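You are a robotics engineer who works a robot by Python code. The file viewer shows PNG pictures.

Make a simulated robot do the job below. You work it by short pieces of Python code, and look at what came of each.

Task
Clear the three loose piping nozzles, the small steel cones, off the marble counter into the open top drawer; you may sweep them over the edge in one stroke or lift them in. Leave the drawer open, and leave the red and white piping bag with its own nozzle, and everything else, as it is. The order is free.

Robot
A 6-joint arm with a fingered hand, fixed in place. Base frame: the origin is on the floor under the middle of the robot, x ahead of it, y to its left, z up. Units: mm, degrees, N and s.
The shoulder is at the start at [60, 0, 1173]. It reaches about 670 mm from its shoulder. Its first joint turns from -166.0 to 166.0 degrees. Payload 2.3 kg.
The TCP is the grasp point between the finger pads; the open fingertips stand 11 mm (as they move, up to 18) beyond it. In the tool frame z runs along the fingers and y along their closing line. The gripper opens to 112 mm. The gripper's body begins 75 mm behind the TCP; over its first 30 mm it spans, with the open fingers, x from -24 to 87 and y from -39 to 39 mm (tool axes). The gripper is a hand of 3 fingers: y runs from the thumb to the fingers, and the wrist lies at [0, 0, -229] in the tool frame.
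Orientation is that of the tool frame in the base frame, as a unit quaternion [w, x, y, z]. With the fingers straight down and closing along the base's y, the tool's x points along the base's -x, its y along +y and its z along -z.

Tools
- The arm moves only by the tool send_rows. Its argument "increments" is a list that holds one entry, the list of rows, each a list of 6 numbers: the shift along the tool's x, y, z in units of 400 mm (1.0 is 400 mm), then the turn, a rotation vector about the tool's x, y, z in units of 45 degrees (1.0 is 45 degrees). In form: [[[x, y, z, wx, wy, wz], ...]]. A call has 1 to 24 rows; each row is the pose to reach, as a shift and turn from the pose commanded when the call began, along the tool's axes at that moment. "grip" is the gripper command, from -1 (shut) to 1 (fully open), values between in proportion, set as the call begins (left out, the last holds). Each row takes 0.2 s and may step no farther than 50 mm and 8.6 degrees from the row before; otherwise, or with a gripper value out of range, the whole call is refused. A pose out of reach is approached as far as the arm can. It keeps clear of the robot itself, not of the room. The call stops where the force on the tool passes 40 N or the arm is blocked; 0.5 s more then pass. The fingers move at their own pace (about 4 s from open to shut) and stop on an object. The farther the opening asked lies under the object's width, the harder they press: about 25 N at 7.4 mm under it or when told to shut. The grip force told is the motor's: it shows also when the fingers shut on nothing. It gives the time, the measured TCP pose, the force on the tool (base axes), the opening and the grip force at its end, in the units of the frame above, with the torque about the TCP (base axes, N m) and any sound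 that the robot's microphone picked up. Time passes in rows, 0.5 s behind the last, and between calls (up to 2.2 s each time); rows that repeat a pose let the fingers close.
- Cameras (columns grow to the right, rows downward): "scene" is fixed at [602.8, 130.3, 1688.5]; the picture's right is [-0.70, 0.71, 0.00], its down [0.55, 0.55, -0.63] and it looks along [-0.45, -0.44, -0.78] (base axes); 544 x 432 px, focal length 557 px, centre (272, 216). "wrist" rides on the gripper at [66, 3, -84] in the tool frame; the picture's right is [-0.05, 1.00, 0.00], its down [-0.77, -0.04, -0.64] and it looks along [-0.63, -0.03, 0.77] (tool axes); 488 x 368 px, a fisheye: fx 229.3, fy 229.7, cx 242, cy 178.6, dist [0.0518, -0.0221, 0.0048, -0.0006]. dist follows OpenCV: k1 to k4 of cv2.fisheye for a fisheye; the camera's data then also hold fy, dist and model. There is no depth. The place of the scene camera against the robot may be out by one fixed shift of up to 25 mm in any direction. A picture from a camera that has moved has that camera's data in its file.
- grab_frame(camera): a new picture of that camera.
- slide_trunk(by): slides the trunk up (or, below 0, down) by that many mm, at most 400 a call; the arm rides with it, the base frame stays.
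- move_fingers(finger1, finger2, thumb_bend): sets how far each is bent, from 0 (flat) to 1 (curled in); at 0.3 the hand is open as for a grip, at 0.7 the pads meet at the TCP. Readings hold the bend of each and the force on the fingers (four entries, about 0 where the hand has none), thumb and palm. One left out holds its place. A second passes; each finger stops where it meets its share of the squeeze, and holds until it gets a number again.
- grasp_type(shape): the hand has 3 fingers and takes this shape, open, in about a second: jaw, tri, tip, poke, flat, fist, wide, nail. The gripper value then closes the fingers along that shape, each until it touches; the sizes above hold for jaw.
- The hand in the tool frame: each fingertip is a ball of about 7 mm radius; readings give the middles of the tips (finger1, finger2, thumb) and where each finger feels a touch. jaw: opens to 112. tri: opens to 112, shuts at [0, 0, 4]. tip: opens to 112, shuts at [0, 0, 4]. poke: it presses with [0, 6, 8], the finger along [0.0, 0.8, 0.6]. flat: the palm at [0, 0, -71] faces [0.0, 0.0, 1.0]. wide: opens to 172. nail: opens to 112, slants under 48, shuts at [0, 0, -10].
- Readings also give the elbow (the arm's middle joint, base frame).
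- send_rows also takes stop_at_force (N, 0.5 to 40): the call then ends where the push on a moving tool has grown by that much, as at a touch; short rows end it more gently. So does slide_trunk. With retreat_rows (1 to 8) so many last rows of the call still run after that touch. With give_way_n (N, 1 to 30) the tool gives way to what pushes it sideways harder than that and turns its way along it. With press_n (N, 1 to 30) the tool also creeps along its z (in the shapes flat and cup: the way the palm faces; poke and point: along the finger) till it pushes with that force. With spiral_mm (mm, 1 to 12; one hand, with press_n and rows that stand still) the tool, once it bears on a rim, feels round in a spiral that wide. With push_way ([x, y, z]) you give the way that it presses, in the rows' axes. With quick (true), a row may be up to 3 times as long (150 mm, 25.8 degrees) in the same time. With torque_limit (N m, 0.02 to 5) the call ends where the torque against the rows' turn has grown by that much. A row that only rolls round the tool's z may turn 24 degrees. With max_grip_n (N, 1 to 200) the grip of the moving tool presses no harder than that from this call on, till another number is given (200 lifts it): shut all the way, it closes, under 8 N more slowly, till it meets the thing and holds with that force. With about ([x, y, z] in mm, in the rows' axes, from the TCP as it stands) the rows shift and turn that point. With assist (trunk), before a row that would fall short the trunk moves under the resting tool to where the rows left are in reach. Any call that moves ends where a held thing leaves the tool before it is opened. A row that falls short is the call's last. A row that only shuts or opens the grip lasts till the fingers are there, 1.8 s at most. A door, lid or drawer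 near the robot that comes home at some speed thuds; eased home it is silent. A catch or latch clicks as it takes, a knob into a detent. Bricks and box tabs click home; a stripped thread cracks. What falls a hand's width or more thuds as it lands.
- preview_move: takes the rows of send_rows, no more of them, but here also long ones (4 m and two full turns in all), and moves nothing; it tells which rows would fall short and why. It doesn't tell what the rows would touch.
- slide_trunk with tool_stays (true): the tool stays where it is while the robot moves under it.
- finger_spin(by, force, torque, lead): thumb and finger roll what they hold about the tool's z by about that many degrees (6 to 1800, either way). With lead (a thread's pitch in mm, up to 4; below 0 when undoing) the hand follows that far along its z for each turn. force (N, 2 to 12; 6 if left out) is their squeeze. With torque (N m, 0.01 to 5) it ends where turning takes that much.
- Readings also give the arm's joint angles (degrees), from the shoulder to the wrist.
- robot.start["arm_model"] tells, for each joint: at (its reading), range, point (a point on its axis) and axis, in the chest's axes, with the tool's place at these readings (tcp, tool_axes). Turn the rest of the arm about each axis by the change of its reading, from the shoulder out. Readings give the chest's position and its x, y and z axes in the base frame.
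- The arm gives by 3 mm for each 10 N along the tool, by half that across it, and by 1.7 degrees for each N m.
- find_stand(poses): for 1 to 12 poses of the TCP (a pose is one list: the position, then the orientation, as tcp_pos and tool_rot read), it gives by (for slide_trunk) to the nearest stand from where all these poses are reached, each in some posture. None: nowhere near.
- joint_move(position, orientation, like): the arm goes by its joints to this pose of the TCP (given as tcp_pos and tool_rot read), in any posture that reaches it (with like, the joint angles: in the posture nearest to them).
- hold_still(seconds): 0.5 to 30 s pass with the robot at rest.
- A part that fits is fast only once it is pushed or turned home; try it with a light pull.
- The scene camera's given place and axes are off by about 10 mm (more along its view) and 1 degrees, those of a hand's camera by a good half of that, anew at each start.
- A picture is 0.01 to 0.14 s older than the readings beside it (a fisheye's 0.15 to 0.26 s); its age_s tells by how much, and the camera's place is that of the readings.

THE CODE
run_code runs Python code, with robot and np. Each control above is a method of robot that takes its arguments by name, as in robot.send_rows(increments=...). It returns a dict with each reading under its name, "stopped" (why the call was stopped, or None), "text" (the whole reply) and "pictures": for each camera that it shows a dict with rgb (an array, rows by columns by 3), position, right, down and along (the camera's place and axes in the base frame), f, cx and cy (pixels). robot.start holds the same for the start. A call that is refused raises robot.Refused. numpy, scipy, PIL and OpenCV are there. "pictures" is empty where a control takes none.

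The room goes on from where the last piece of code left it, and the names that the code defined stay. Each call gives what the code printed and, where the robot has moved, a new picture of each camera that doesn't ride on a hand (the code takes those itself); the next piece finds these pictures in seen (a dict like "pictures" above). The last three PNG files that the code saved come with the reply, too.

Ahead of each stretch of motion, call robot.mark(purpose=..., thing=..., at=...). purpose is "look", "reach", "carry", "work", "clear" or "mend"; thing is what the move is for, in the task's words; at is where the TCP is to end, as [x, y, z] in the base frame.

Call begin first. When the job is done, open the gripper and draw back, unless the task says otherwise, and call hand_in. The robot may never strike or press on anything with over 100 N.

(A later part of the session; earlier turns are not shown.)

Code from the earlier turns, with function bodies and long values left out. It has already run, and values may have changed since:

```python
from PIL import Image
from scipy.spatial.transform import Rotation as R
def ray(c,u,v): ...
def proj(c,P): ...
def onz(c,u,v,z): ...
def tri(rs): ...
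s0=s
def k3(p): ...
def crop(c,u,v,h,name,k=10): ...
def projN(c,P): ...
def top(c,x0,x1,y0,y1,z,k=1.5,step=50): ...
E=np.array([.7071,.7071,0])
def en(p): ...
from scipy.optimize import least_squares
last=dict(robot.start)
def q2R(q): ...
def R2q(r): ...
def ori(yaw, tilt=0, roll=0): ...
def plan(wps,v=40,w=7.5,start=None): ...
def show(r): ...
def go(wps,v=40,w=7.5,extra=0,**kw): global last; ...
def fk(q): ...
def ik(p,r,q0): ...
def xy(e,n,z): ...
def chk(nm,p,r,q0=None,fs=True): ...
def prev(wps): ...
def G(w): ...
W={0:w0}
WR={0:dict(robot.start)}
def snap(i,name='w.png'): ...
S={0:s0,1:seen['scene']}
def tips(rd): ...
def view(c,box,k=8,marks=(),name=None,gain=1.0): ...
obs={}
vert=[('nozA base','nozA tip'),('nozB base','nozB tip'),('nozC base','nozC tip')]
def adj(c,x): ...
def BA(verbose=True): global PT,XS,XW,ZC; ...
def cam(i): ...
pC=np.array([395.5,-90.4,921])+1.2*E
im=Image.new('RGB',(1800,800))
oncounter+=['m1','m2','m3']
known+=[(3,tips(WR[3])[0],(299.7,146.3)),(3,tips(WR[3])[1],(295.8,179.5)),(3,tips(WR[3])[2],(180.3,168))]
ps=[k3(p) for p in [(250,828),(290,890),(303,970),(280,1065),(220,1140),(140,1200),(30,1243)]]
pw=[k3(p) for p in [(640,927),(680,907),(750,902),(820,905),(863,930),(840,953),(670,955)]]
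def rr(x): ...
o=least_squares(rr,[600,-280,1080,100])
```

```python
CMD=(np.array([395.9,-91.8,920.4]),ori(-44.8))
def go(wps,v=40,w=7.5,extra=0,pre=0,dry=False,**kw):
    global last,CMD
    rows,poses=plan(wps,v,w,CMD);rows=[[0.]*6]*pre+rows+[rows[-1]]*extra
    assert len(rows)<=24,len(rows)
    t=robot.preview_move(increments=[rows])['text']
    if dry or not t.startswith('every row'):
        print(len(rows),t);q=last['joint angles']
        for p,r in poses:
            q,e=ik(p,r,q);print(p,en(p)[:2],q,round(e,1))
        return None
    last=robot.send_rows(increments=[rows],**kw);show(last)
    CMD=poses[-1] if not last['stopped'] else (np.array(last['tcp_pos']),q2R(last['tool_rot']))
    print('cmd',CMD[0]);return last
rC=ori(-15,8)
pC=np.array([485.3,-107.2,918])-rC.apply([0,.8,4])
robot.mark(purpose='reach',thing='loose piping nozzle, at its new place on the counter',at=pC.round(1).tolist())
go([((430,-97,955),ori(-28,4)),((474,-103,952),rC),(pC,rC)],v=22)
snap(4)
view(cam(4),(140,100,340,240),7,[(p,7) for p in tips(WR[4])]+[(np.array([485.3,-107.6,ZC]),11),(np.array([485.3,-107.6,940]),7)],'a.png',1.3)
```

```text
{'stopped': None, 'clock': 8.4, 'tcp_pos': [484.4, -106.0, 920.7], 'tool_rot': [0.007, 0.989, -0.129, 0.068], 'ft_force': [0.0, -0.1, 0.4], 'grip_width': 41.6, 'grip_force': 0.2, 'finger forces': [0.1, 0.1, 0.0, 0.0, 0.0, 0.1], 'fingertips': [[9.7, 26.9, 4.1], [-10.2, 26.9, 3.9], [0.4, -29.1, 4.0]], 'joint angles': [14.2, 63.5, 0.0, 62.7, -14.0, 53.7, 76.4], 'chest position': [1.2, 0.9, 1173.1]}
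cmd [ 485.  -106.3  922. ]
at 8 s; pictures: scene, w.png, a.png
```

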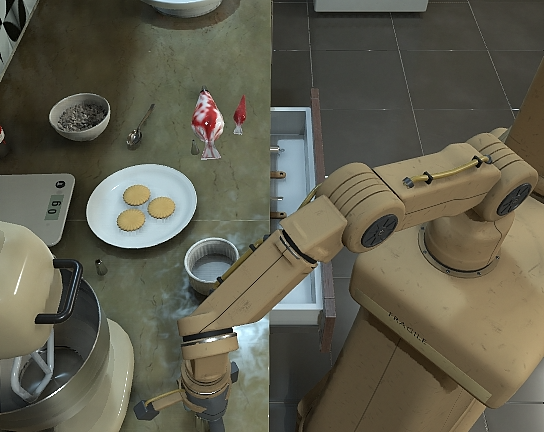

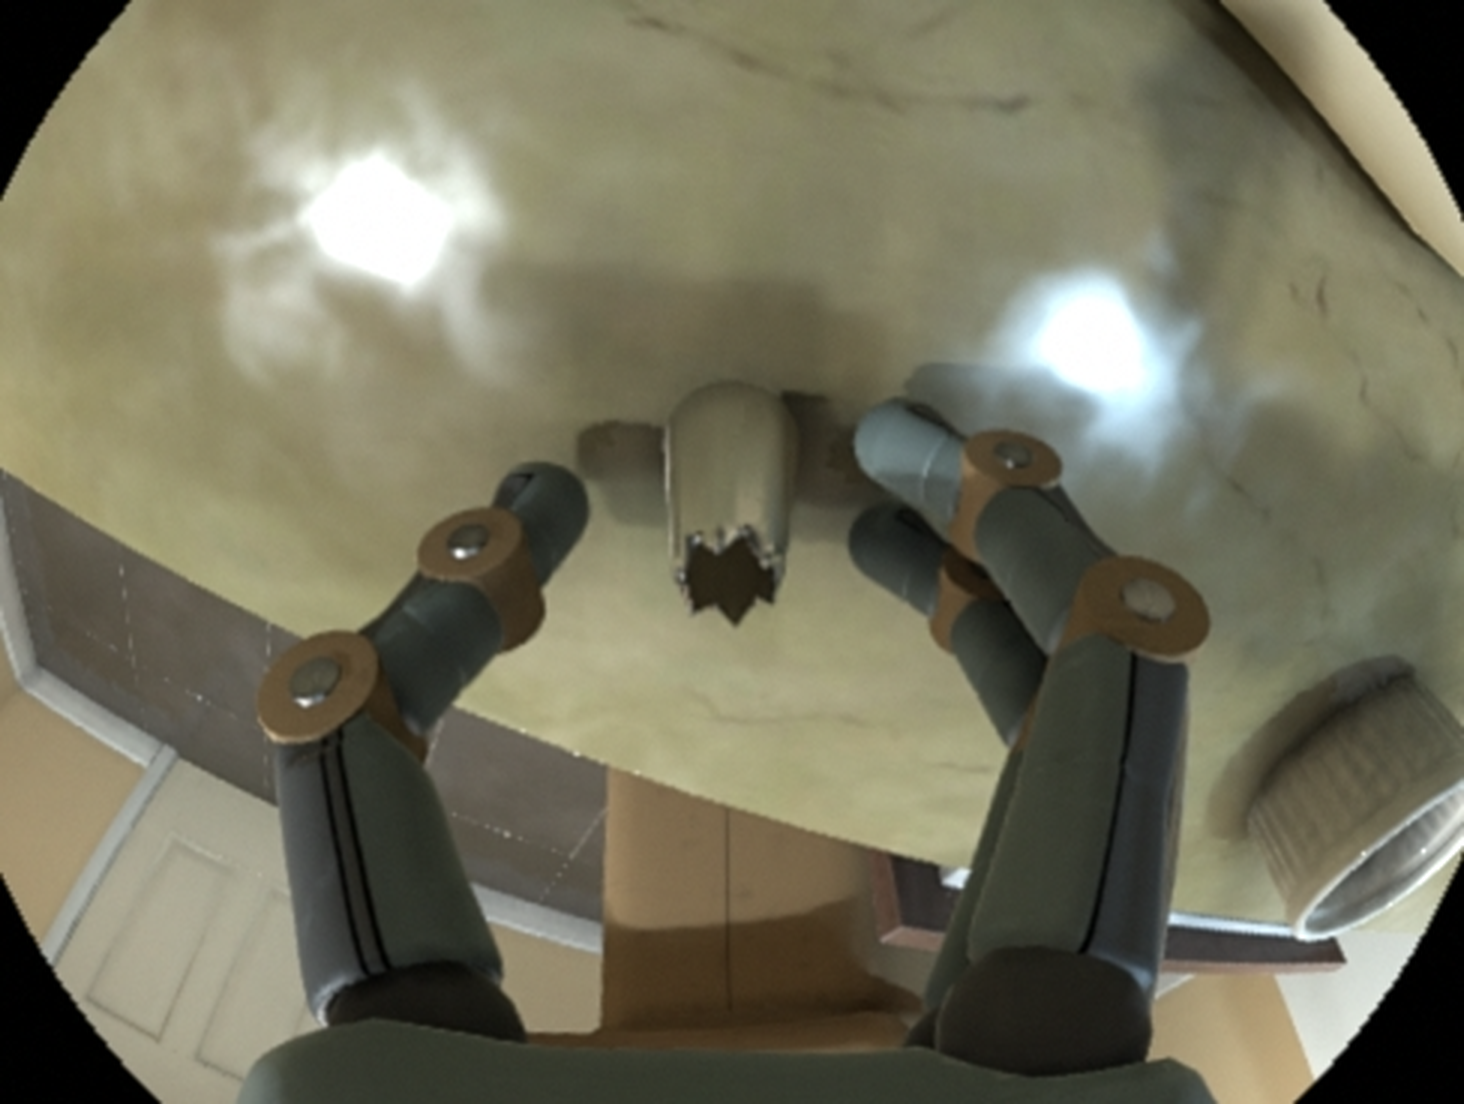

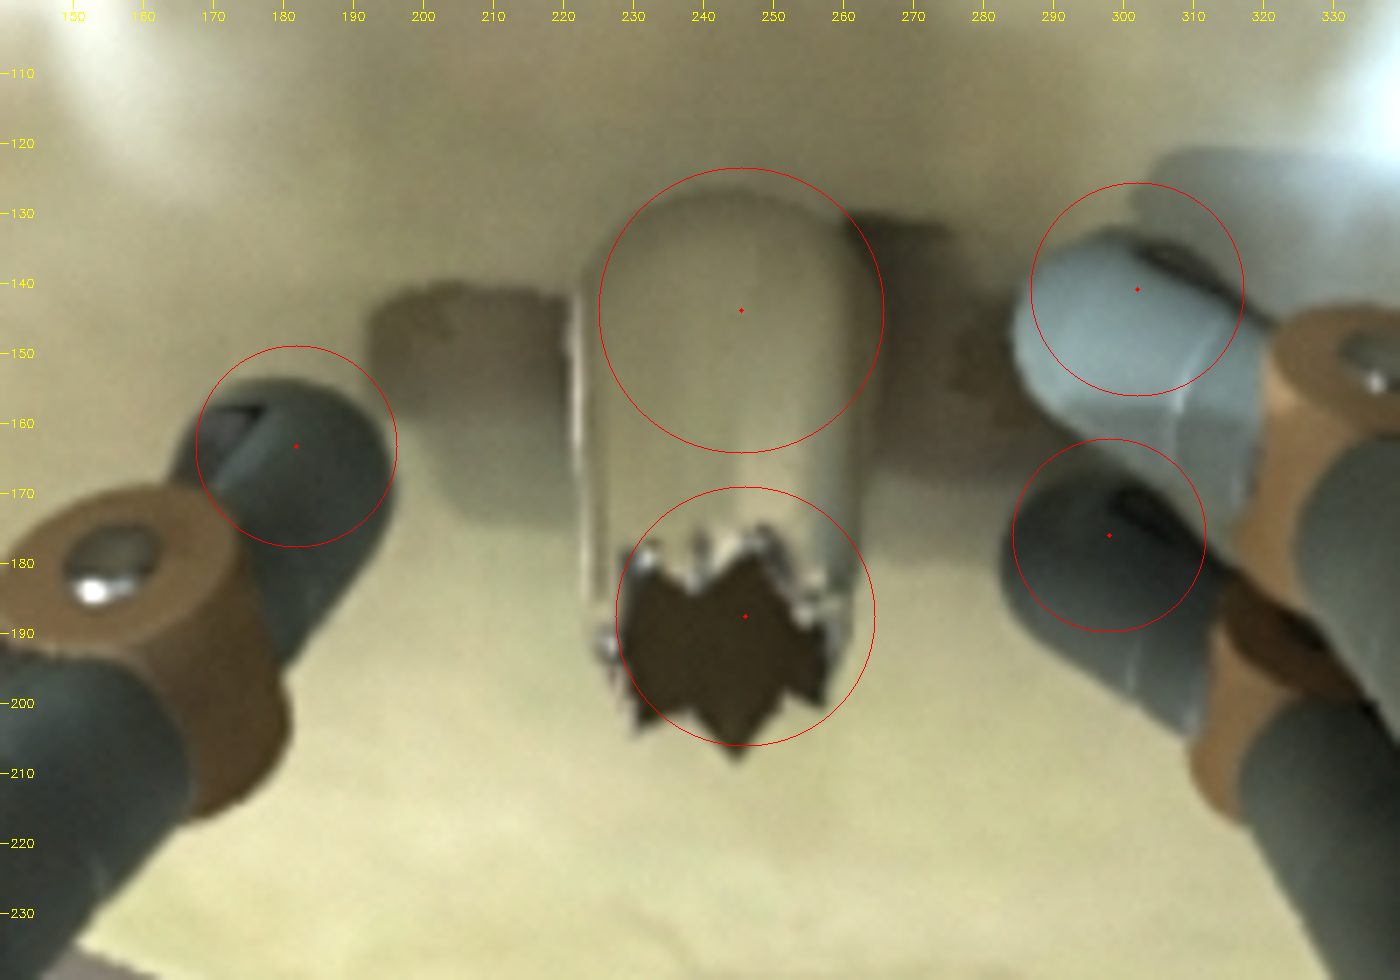

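```python
def grip(g,n=1,**kw):
    global last
    last=robot.send_rows(increments=[[[0.]*6]*n],grip=g,**kw);show(last)
grip(-1,max_grip_n=8)
print(last['text'])
snap(5)
```

```text
{'stopped': None, 'clock': 10.3, 'tcp_pos': [485.0, -104.7, 921.6], 'tool_rot': [0.007, 0.989, -0.129, 0.068], 'ft_force': [0.5, 0.2, 0.1], 'grip_width': 12.5, 'grip_force': 8.0, 'finger forces': [4.1, 3.6, 0.0, 0.0, 7.3, 0.0], 'fingertips': [[9.7, 14.4, 4.7], [-10.2, 13.4, 4.4], [0.2, -12.0, 3.1]], 'joint angles': [14.1, 63.6, 0.0, 62.4, -14.0, 53.8, 76.5], 'chest position': [1.3, 0.9, 1173.1]}
touch: [[6.6, 10.5, 5.3], [-6.6, 9.0, 5.0], [0.2, -7.1, 4.5]]
clock: 10.3
tcp_pos: [485.0, -104.7, 921.6]
tool_rot: [0.007, 0.989, -0.129, 0.068]
ft_force: [0.5, 0.2, 0.1]
mean force: [0.25, -0.23, 0.38]
torque: [0.0, -0.04, -0.02]
grip_width: 12.5
grip_force: 8.0
shape: jaw
bend: [0.65, 0.65, 0.66]
finger forces: [4.1, 3.6, 0.0, 0.0, 7.3, 0.0]
fingertips: [[9.7, 14.4, 4.7], [-10.2, 13.4, 4.4], [0.2, -12.0, 3.1]]
touch: [[6.6, 10.5, 5.3], [-6.6, 9.0, 5.0], [0.2, -7.1, 4.5]]
joint angles: [14.1, 63.6, 0.0, 62.4, -14.0, 53.8, 76.5]
elbow: [271.8, -51.7, 1247.3]
joints allow a turn about the tool's z of: [90.0, -250.0]
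trunk travel left (down, up): [-528.0, 62.0]
chest position: [1.3, 0.9, 1173.1]
chest axes: [[1.0, 0.0, 0.0], [0.0, 1.0, -0.0008], [0.0, 0.0008, 1.0]]
at 10 s; pictures: scene, w.png
```

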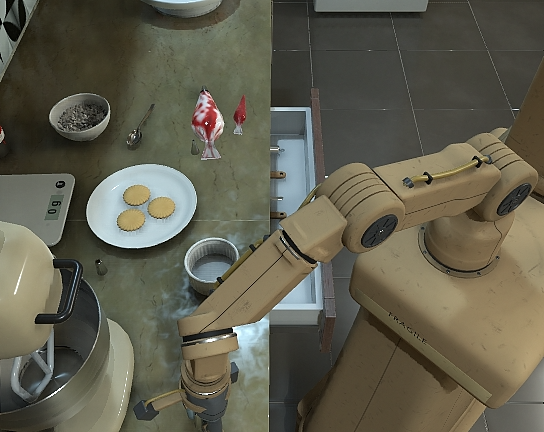

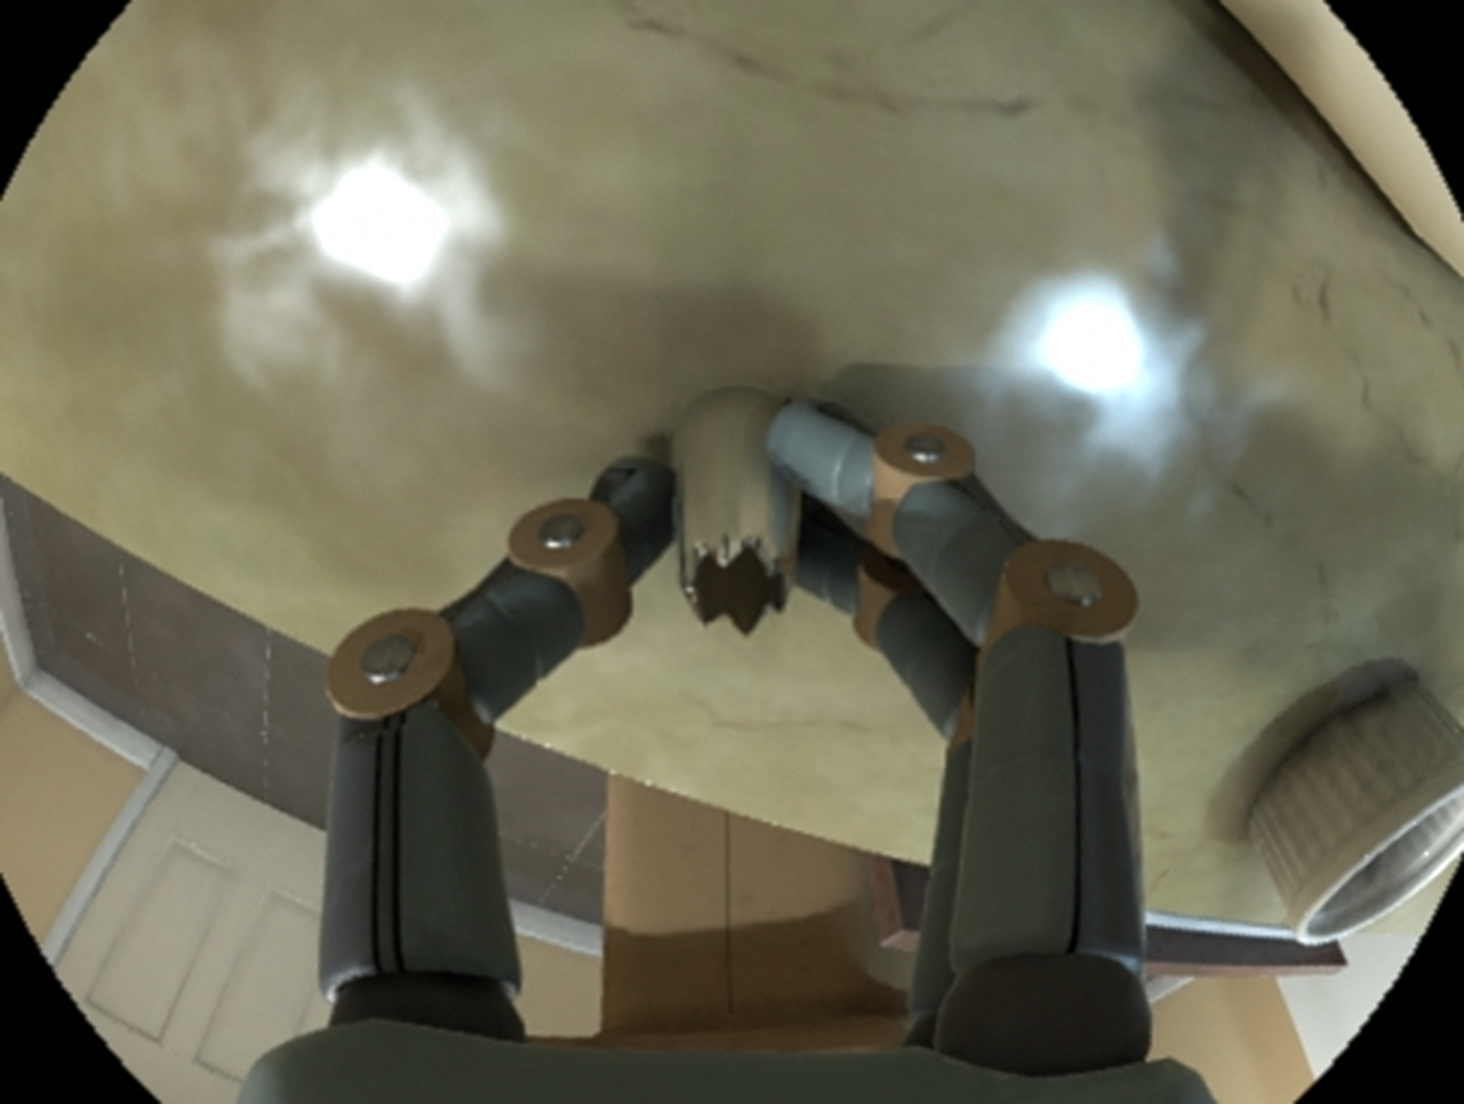

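```python
rD=ori(-45)
pD=xy(-70,-287,834)
robot.mark(purpose='carry',thing='first piping nozzle into the open top drawer',at=pD.round(1).tolist())
go([((478,-108,965),rC),(xy(90,-325,990),ori(-33,2)),(xy(-62,-288,940),rD),(xy(-70,-287,890),rD),(pD,rD)],v=36)
snap(6)
```

```text
{'stopped': None, 'clock': 14.5, 'tcp_pos': [151.3, -252.0, 831.6], 'tool_rot': [0.001, 0.924, -0.383, -0.002], 'ft_force': [0.0, 0.0, 0.4], 'grip_width': 12.5, 'grip_force': 7.6, 'finger forces': [4.2, 3.6, 0.0, 0.0, 7.3, 0.0], 'fingertips': [[9.7, 14.4, 4.7], [-10.2, 13.4, 4.4], [0.2, -12.0, 3.1]], 'joint angles': [69.6, 58.6, 0.0, 113.8, -3.4, 8.9, 64.2], 'chest position': [-0.3, -0.2, 1173.0]}
touch: [[7.4, 10.6, 4.3], [-6.2, 9.8, 5.0], [0.6, -6.6, 4.7]]
cmd [ 153.4 -252.4  834. ]
at 14 s; pictures: scene, w.png
```

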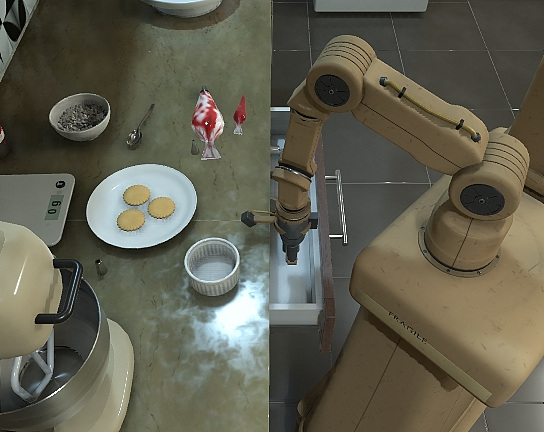

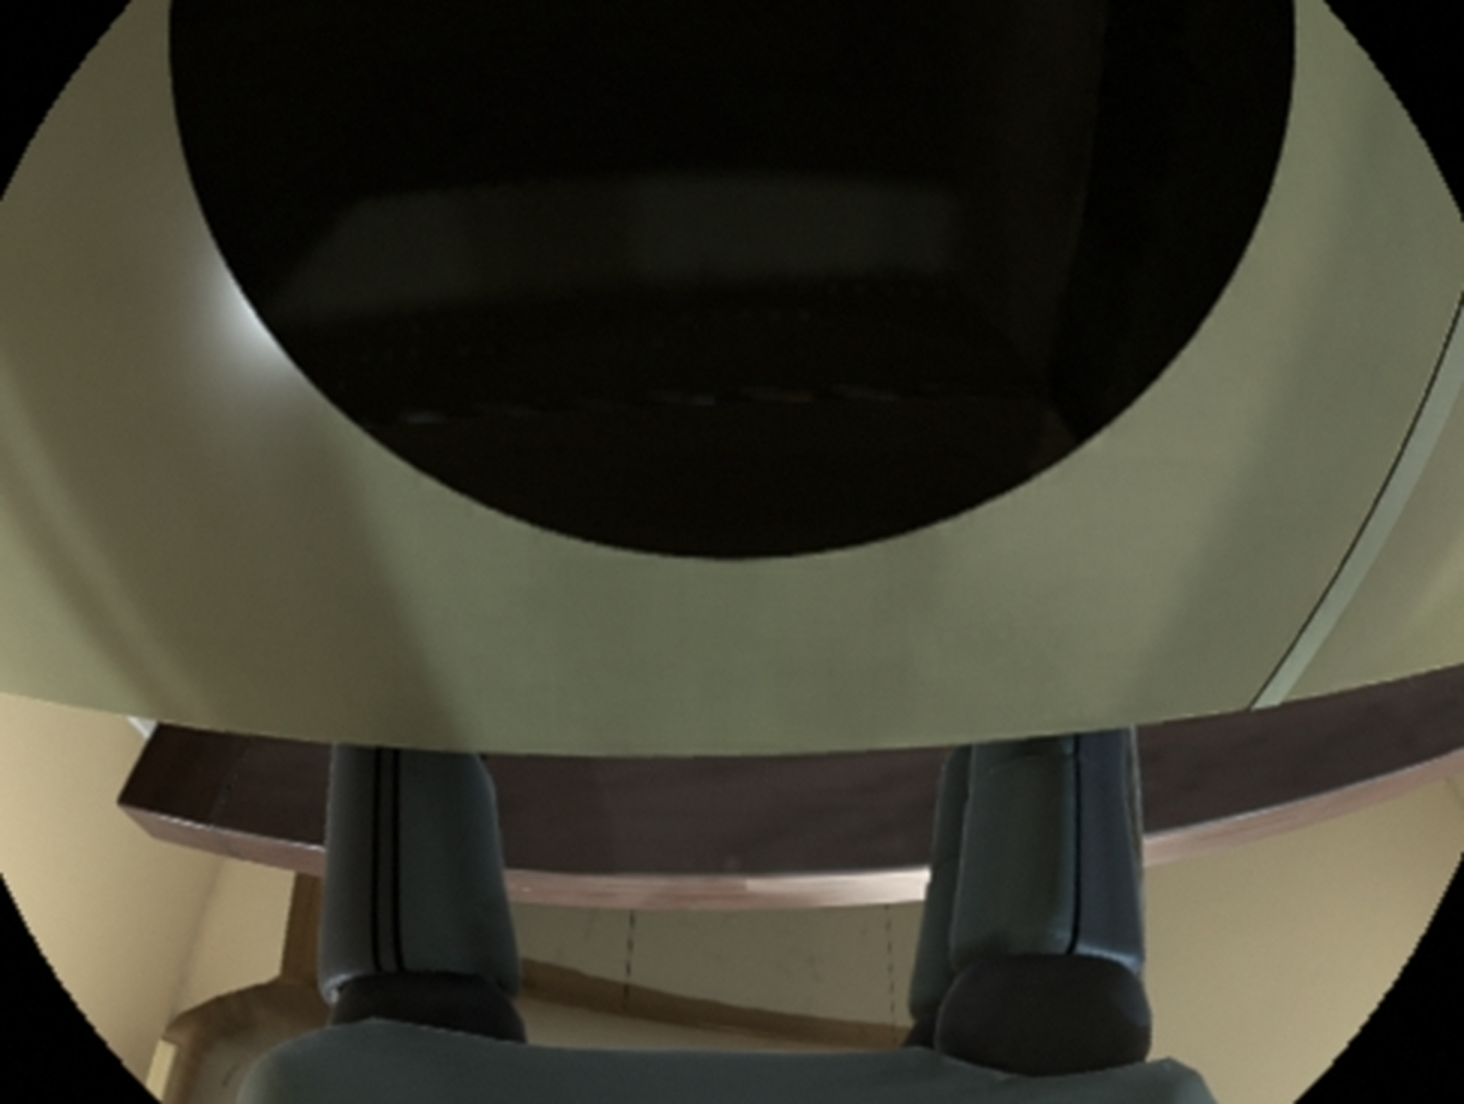

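```python
robot.mark(purpose='clear',thing='first piping nozzle, let go in the drawer',at=xy(-70,-287,940).round(1).tolist())
grip(G(34))
print(last['text'])
# knuckles in the tool frame
def tool_cam(i):
    c=cam(i);r=q2R(WR[i]['tool_rot']).inv();d=dict(c);d['position']=r.apply(c['position']-WR[i]['tcp_pos'])
    for k in('right','down','along'): d[k]=r.apply(c[k])
    return d
TC=tool_cam(3)
def onx(uv,x):
    o,d=ray(TC,*k3(uv));return o+d*(x-o[0])/d[0]
for nm,a,b,c,d in [('open42',(1147,600),(1012,457),(314,680),(468,540)),('held12',(1072,583),(924,447),(387,657),(563,530))]:
    print(nm,onx(a,20),onx(b,19),onx(c,11),onx(d,10))
ps=[k3(p) for p in [(259,630),(300,548),(450,491),(560,535),(591,600),(540,693),(410,745),(300,715)]]
pw=[k3(p) for p in [(450,455),(540,480),(600,540),(609,590),(570,645),(510,658),(430,635)]]
def rr(x): return [np.linalg.norm(onz(cam('s'),*p,x[2])[:2]-x[:2])-x[3] for p in ps]+[(np.linalg.norm(onz(cam(0),*p,x[2])[:2]-x[:2])-x[3]) for p in pw]
o=least_squares(rr,[300,-490,920,100]);print('plate rim',o.x,o.fun);PL=o.x
```

```text
{'stopped': None, 'clock': 15.8, 'tcp_pos': [152.0, -251.0, 833.1], 'tool_rot': [0.001, 0.924, -0.383, -0.002], 'ft_force': [0.0, -0.7, -0.4], 'grip_width': 33.4, 'grip_force': 0.0, 'finger forces': [0.0, 0.0, 0.0, 0.0, 0.0, 0.1], 'fingertips': [[10.3, 23.9, 5.3], [-10.9, 22.5, 3.8], [-0.2, -24.9, 4.0]], 'joint angles': [69.5, 58.6, 0.0, 113.8, -3.4, 9.0, 64.3], 'chest position': [-0.3, -0.2, 1173.0]}
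clock: 15.8
tcp_pos: [152.0, -251.0, 833.1]
tool_rot: [0.001, 0.924, -0.383, -0.002]
ft_force: [0.0, -0.7, -0.4]
mean force: [-0.08, -0.03, 0.28]
torque: [0.0, 0.02, 0.01]
grip_width: 33.4
grip_force: 0.0
shape: jaw
bend: [0.58, 0.58, 0.58]
finger forces: [0.0, 0.0, 0.0, 0.0, 0.0, 0.1]
fingertips: [[10.3, 23.9, 5.3], [-10.9, 22.5, 3.8], [-0.2, -24.9, 4.0]]
joint angles: [69.5, 58.6, 0.0, 113.8, -3.4, 9.0, 64.3]
elbow: [134.8, -198.7, 1265.2]
joints allow a turn about the tool's z of: [110.0, -240.0]
trunk travel left (down, up): [-528.0, 62.0]
chest position: [-0.3, -0.2, 1173.0]
chest axes: [[1.0, 0.0, 0.0009], [0.0, 1.0, -0.0001], [-0.0009, 0.0001, 1.0]]
open42 [ 20.   40.9 -41.4] [ 19.   35.8 -15.6] [ 11.  -43.6 -40.5] [ 10.  -32.1 -16.1]
held12 [ 20.   33.9 -38.5] [ 19.   25.3 -13. ] [ 11.  -35.5 -36.9] [ 10.  -19.5 -14.9]
plate rim [ 307.9 -480.   917.2   99.4] [-0.3 -0.   0.6 -1.   1.1 -1.1  0.4  0.3  0.4  0.2 -0.  -0.9  0.6  1.1
 -1.3]
at 16 s; pictures: scene
```

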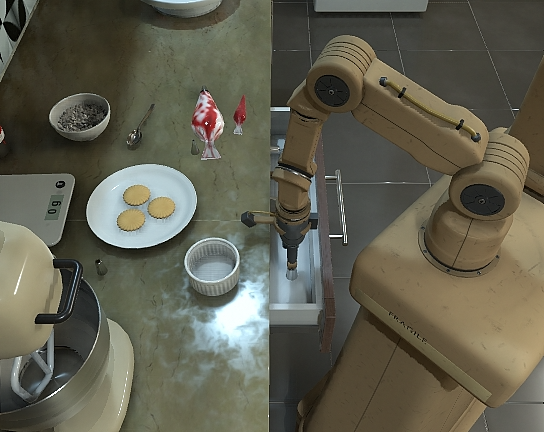

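```python
def handpts(wd):
    f=(wd-12.5)/29.1;L=lambda a,b:np.array(a)+(np.array(b)-np.array(a))*f
    P=[];th=np.linspace(0,2*np.pi,24,endpoint=False)
    sph=np.random.RandomState(0).randn(150,3);sph/=np.linalg.norm(sph,axis=1)[:,None]
    for x,sg,ch in [(10,1,0),(-10,1,0),(0,-1,1)]:
        if ch==0: J=[np.array([28,-80.]),L([33.9,-38.5],[40.9,-41.4]),L([25.3,-13],[35.8,-15.6]),L([13.9,4.5],[26.9,4.2])]
        else: J=[np.array([28,-80.]),L([35.5,-36.9],[43.6,-40.5]),L([19.5,-14.9],[32.1,-16.1]),L([13,3.3],[29.1,3.8])]
        hw=9.5 if ch==0 else 10.5
        for j,rad in((J[1],10),(J[2],8.3)):
            for dx in(-hw,-hw/2,0,hw/2,hw): P.append(np.c_[np.full(24,x+dx),sg*(j[0]+rad*np.cos(th)),j[1]+rad*np.sin(th)])
        for a,b,rad in((J[0],J[1],9),(J[1],J[2],8),(J[2],J[3],7.3)):
            for s_ in np.linspace(0,1,6):
                c=a+(b-a)*s_;P.append(np.array([x,sg*c[0],c[1]])+sph*rad)
    return np.vstack(P)
def plateclear(p,r,wd):
    P=r.apply(handpts(wd))+p;d=np.linalg.norm(P[:,:2]-PL[:2],axis=1)
    return np.hypot(np.maximum(d-PL[3],0),np.maximum(P[:,2]-PL[2]-1,0)).min(),P[:,2].min()-ZC
B=np.array([438.5,-423.4,ZC+16.5])
for yaw in(-48,-54,-60):
  for t in (35,37):
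    r=ori(yaw,t);p=B-r.apply([0,1,4]);q=chk(f'{yaw} {t}',p,r,fs=False)
    print('   ',[np.round(plateclear(p,r,wd),1).tolist() for wd in(34,28,24)],prev([(xy(-70,-287,950),rD),(xy(-20,-480,1000),ori(-52,15)),(p+[0,0,30],r),(p,r)])[:60].split('\n')[0])
view(seen['scene'],(260,230,330,320),9,name='a.png')
```

```text
-48 35 [48.2 82.5  0.  34.1 -8.2 32.9 81.2] 0.0 wrist d 438 
    [[0.0, 3.8], [0.0, 3.7], [0.6, 3.7]] every row is in reach
-48 37 [48.2 79.6 -0.  41.7 -6.  25.1 83.2] 0.0 wrist d 433 
    [[0.0, 3.5], [0.0, 3.5], [0.6, 3.4]] every row is in reach
-54 35 [ 46.4  83.3  -0.   32.4 -17.7  34.6  95.1] 0.0 wrist d 439 
    [[0.0, 3.8], [1.5, 3.7], [2.9, 3.7]] every row is in reach
-54 37 [ 46.2  80.2   0.   40.5 -18.7  26.7 100.5] 0.0 wrist d 434 
    [[0.0, 3.5], [1.4, 3.5], [2.9, 3.4]] every row is in reach
-60 35 [ 44.6  86.2  -0.   26.2 -26.   40.2 105.3] 0.0 wrist d 442 
    [[2.4, 3.8], [4.4, 3.7], [5.8, 3.7]] every row is in reach
-60 37 [ 44.3  82.    0.   36.5 -28.9  31.4 113.4] 0.0 wrist d 437 
    [[2.2, 3.5], [4.3, 3.5], [5.7, 3.4]] every row is in reach
at 16 s; pictures: scene, a.png
```

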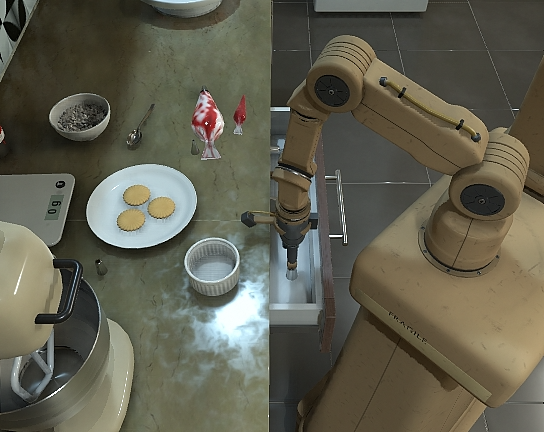

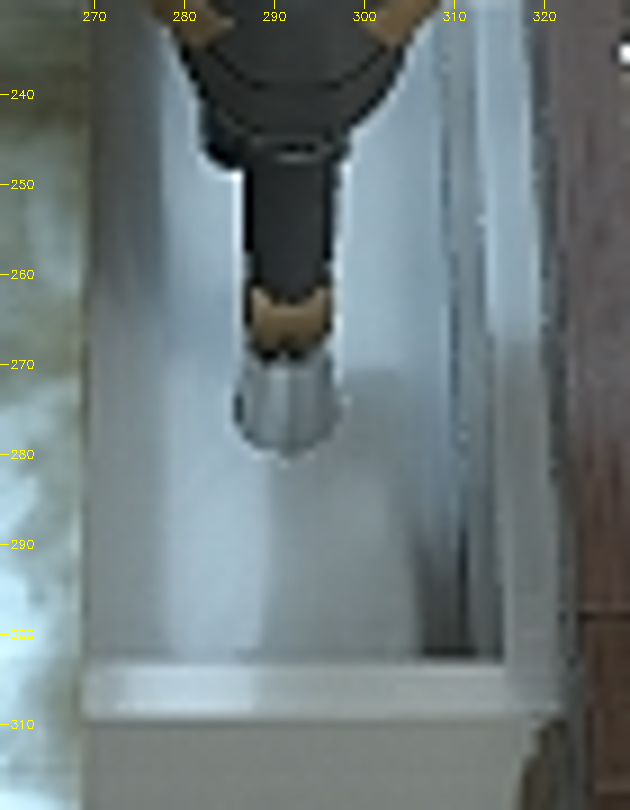

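```python
rB=ori(-62,38.5);pB=B-rB.apply([0,1,4]);hB=pB+[0,0,25]-rB.apply([0,0,22])
print(plateclear(pB,rB,28),chk('B',pB,rB,fs=False))
robot.mark(purpose='reach',thing='loose piping nozzle between plate and mixer',at=pB.round(1).tolist())
go([(xy(-70,-287,890),rD),(xy(-68,-292,940),rD),(xy(-30,-440,1005),ori(-54,17)),(hB,rB)],v=38,grip=G(28))
snap(7)
view(cam(7),(140,60,380,240),6,[(p,7) for p in tips(WR[7])]+[(PT['nozB base'],9),(PT['nozB tip'],5)],'a.png',1.3)
```

```text
B [ 43.5  81.    0.   39.7 -35.3  28.8 123.1] 0.0 wrist d 434 
(np.float64(5.106848769736156), np.float64(3.263055438658057)) [ 43.5  81.    0.   39.7 -35.3  28.8 123.1]
{'stopped': None, 'clock': 18.9, 'tcp_pos': [432.7, -408.5, 958.2], 'tool_rot': [0.166, 0.811, -0.486, 0.281], 'ft_force': [-0.6, 0.3, 0.1], 'grip_width': 28.0, 'grip_force': 0.0, 'finger forces': [0.0, 0.0, 0.0, 0.0, 0.1, 0.0], 'fingertips': [[9.5, 21.3, 5.3], [-9.6, 20.8, 3.8], [0.0, -21.4, 4.1]], 'joint angles': [43.0, 68.5, 0.0, 54.8, -36.7, 26.6, 126.4], 'chest position': [-0.5, -0.4, 1172.6]}
cmd [ 431.8 -408.6  960.1]
at 19 s; pictures: scene, w.png, a.png
```

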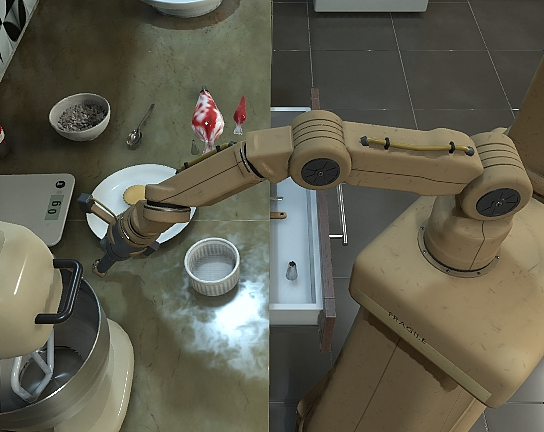

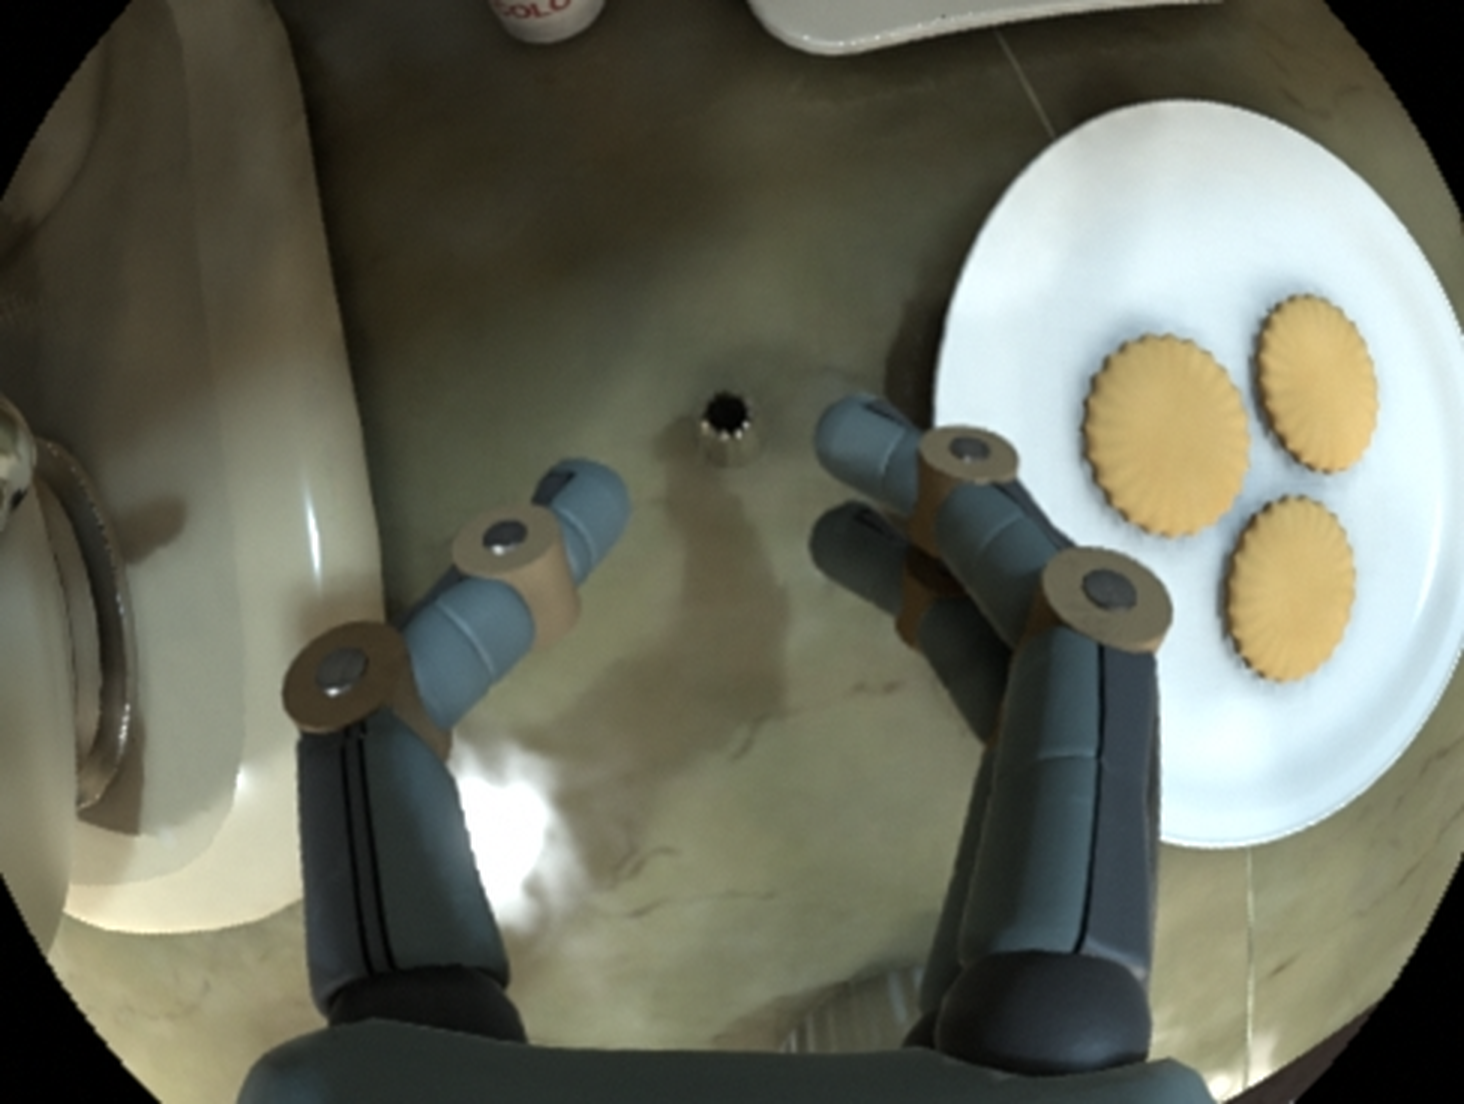

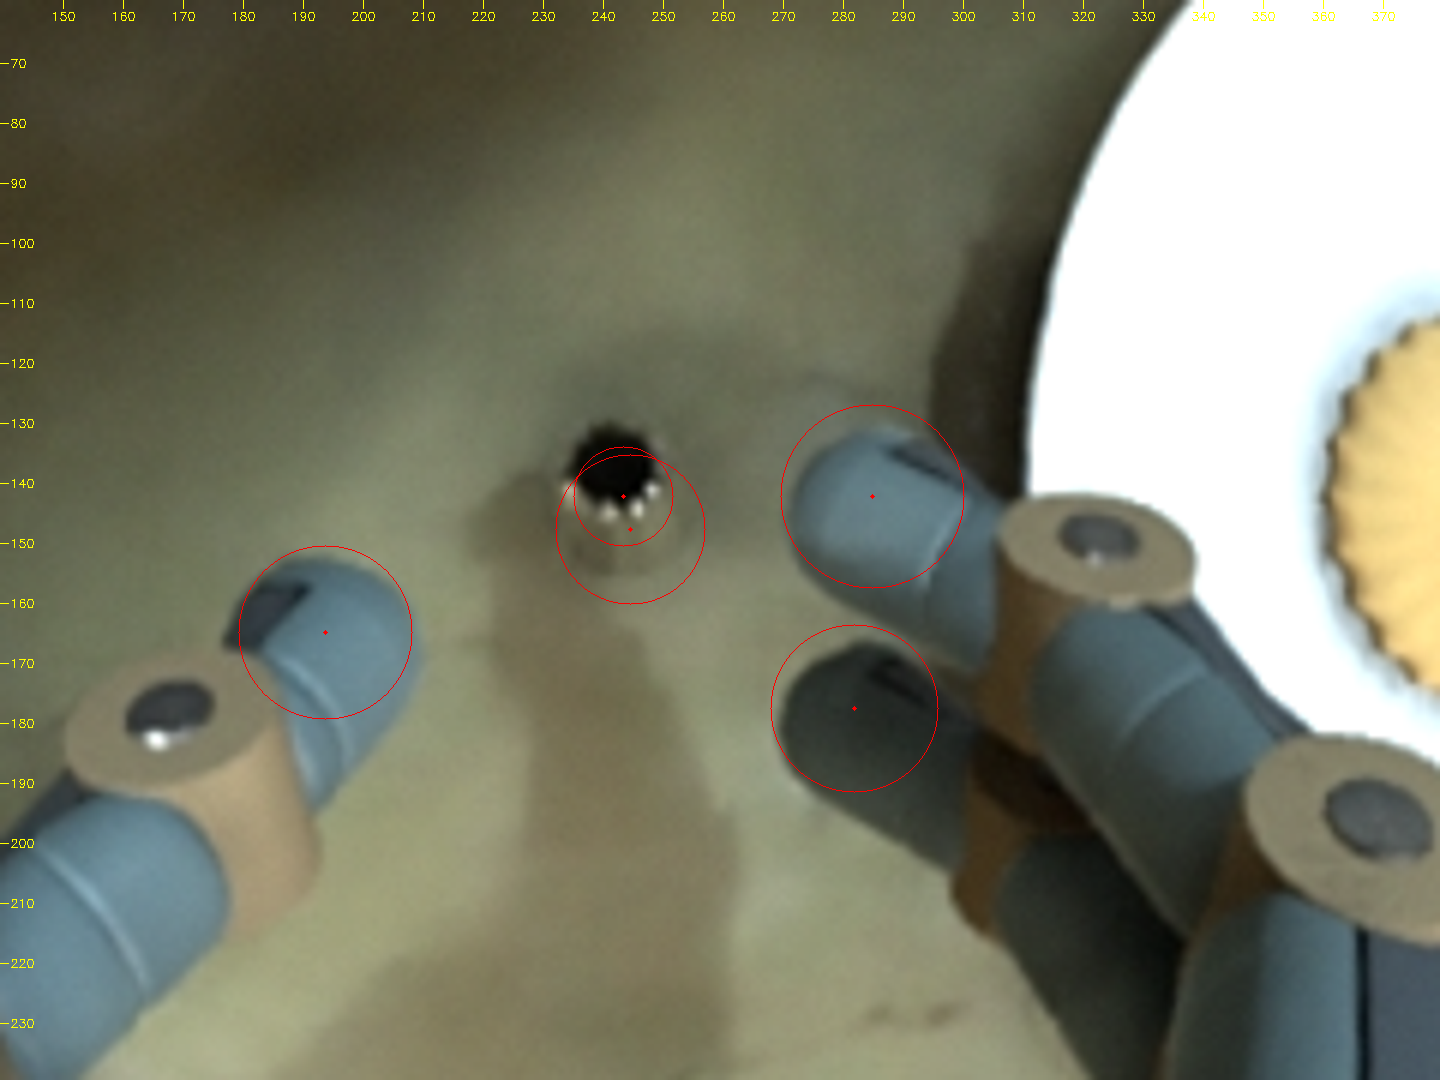

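```python
def totool(i):
    c=W[i];r=q2R(WR[i]['tool_rot']).inv()
    return r.apply(c['position']-WR[i]['tcp_pos']),r*R.from_matrix(np.c_[c['right'],c['down'],c['along']])
ids=[0,1,3,4,5,6,7]
cp=np.mean([totool(i)[0] for i in ids],0);cr=R.concatenate([totool(i)[1] for i in ids]).mean();print(cp)
TC0=dict(W[0]);TC0['position']=np.array([66,3,-84.]);TC0['right'],TC0['down'],TC0['along']=cr.as_matrix().T
def place(tc,p,r,rgb=None):
    d=dict(tc);d['position']=r.apply(tc['position'])+p
    for k in('right','down','along'): d[k]=r.apply(tc[k])
    d['rgb']=rgb;return d
def pose_of(i):
    c=W[i];r1=q2R(WR[i]['tool_rot']);r2=R.from_matrix(np.c_[c['right'],c['down'],c['along']])*cr.inv()
    r=R.concatenate([r1,r2]).mean()
    return (np.array(WR[i]['tcp_pos'])+c['position']-r.apply(TC0['position']))/2,r
obs['nozB tip'][7]=(241.4,138);obs['nozB base'][7]=(242.8,144)
obs['cookie1'][7]=k3((1318,383));obs['cookie2'][7]=k3((1292,588));obs['cookie3'][7]=k3((1168,435))
obs['C2 tip'][4]=(243.3,190.5);obs['C2 base']={'s':(202.8,423),4:(243,145),3:(112,13)};vert.append(('C2 base','C2 tip'));oncounter.append('C2 base')
ktool=[(np.array(WR[i]['fingertips'][j]),uv) for i,uvs in {0:[(369,145.5),(359.8,178),(118.5,170.5)],1:[(308.7,146),(303.8,179.3),(171.5,168.7)],3:[(299.7,146.3),(295.8,179.5),(180.3,168)],7:[(286,146),(283,180),(194.7,167.5)]}.items() for j,uv in enumerate(uvs)]
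kscene=[k for k in known if k[0]=='s']
def BA2(pr=()):
    global XS,TC,PT,ZC,VP
    names=list(obs);views=sorted({i for k in obs for i in obs[k] if i!='s'});nv=len(views)
    base={i:pose_of(i) for i in views}
    P0=np.array([PT[k] if k in PT else tri([ray(s0 if i=='s' else W[i],*uv) for i,uv in obs[k].items()])[0] for k in names])
    def un(x):
        tc=adj(TC0,x[6:12]);vp=x[13:13+6*nv].reshape(-1,6)
        ps={i:(base[i][0]+vp[j,:3],base[i][1]*R.from_rotvec(np.radians(vp[j,3:]))) for j,i in enumerate(views)}
        cams={i:place(tc,*ps[i]) for i in views};cams['s']=adj(s0,x[:6])
        return tc,vp,ps,cams,dict(zip(names,x[13+6*nv:].reshape(-1,3)))
    def res(x):
        tc,vp,ps,cams,P=un(x)
        r=[x[:3]/15,x[3:6]/.8,x[6:9]/3.5,x[9:12]/.5,vp[:,:3].ravel()/.8,vp[:,3:].ravel()/.2]
        for k in names:
            for i,uv in obs[k].items(): r.append((proj(cams[i],P[k])-uv)/(.6 if i in('s',0) else 1.2))
        for i,p,uv in kscene: r.append(proj(cams['s'],p)-uv)
        for p,uv in ktool: r.append((proj(tc,p)-uv)/1.5)
        r.append([(proj(cams['s'],tips(WR[1])[2])[0]-249.5)/1])
        r.append([(P[k][2]-x[12])/.7 for k in oncounter])
        for a,b in vert: r.append((P[a]-P[b])[:2]/.3)
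        return np.concatenate(r)
    o=least_squares(res,np.r_[XS,np.zeros(6),898,np.zeros(6*nv),P0.ravel()],loss='soft_l1',max_nfev=40);x=o.x
    TC,vp,VP,cams,PT=un(x);XS=x[:6];ZC=x[12]
    print('scene',XS,'wrist',x[6:12],'z',round(ZC,1),'+-',round(np.sqrt(np.linalg.inv(o.jac.T@o.jac)[12,12]),1),'cost',round(o.cost,1))
    for k in pr: print(k,PT[k],{i:np.round(proj(cams[i],PT[k])-uv,1).tolist() for i,uv in obs[k].items()})
def cam(i): return adj(s0,XS) if i=='s' else place(TC,*(VP[i] if i in VP else pose_of(i)),W[i]['rgb'])
BA2(['nozB base','nozB tip','nozA base','nozA tip','cookie1','cookie2','cookie3'])
print(VP[7][0],CMD[0])
p7=[k3(p) for p in [(934,400),(960,280),(1050,145),(1180,100),(1330,165),(1440,340),(1400,775),(1300,837),(1200,846)]]
def rr(x): return [np.linalg.norm(onz(cam(i),*p,x[2])[:2]-x[:2])-x[3] for i,pp in(('s',ps),(0,pw),(7,p7)) for p in pp]
o=least_squares(rr,PL);PL=o.x;print(PL,o.fun)
```

```text
[ 65.9   2.3 -83.9]
scene [ 16.   -5.7 -18.7  -0.8  -0.3  -0.3] wrist [ 1.3  0.9  2.8 -0.  -0.2 -0.1] z 897.9 +- 1.4 cost 45.0
nozB base [ 441.5 -425.4  898.1] {'s': [0.1, 0.1], 0: [0.7, -0.2], 7: [0.2, -0.0]}
nozB tip [ 441.4 -425.4  927.8] {'s': [-0.6, -0.2], 0: [0.3, -0.6], 7: [-0.0, -0.2]}
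nozA base [ 143.9 -533.7  898. ] {'s': [-0.2, 0.1], 0: [0.1, 0.1]}
nozA tip [ 144.  -533.7  928.9] {'s': [0.0, -0.1], 0: [-0.1, -0.2]}
cookie1 [ 300.3 -515.6  907.4] {'s': [0.0, 0.1], 0: [-0.3, 0.1], 7: [-0.1, 0.3]}
cookie2 [ 285.9 -458.8  906.8] {'s': [0.1, 0.1], 0: [-0.5, 0.2], 7: [-0.3, 0.3]}
cookie3 [ 342.8 -474.9  906.8] {'s': [0.1, 0.3], 0: [-0.5, 0.2], 7: [0.1, 0.2]}
[ 432.1 -408.   958. ] [ 431.8 -408.6  960.1]
[ 310.7 -480.4  918.9   99.4] [  1.2   2.1   1.5  -1.5   0.4  -1.8  -0.2   0.5   1.7   0.5  -1.   -2.7
  -1.    0.8   0.4  -1.   -0.4   1.4   2.8  -0.8 -10.5   8.    1.7  -2.1]
at 19 s; pictures: none, as the robot has not moved
```

```python
B=np.array([441.4,-425.4,ZC+17]);pB=B-rB.apply([0,1,4]);print(plateclear(pB,rB,28))
pB=pB+np.array([-.3,-.3,1.5])
robot.mark(purpose='reach',thing='loose piping nozzle between plate and mixer',at=pB.round(1).tolist())
go([(pB,rB)],v=15)
snap(8)
view(cam(8),(140,80,380,260),6,[(p,7) for p in tips(WR[8])]+[(PT['nozB base'],9),(PT['nozB tip'],5)],'a.png',1.3)
```

```text
(np.float64(4.155553949770244), np.float64(3.763055438658057))
{'stopped': None, 'clock': 20.0, 'tcp_pos': [441.6, -422.5, 917.9], 'tool_rot': [0.165, 0.811, -0.486, 0.281], 'ft_force': [0.0, -0.1, 0.3], 'grip_width': 28.0, 'grip_force': 0.1, 'finger forces': [0.0, 0.0, 0.0, 0.1, 0.1, 0.0], 'fingertips': [[9.5, 21.3, 5.3], [-9.6, 20.8, 3.8], [0.0, -21.4, 4.1]], 'joint angles': [43.6, 85.0, 0.0, 30.7, -31.2, 34.2, 115.6], 'chest position': [-0.5, -0.5, 1172.6]}
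cmd [ 440.8 -423.   919.5]
at 20 s; pictures: scene, w.png, a.png
```

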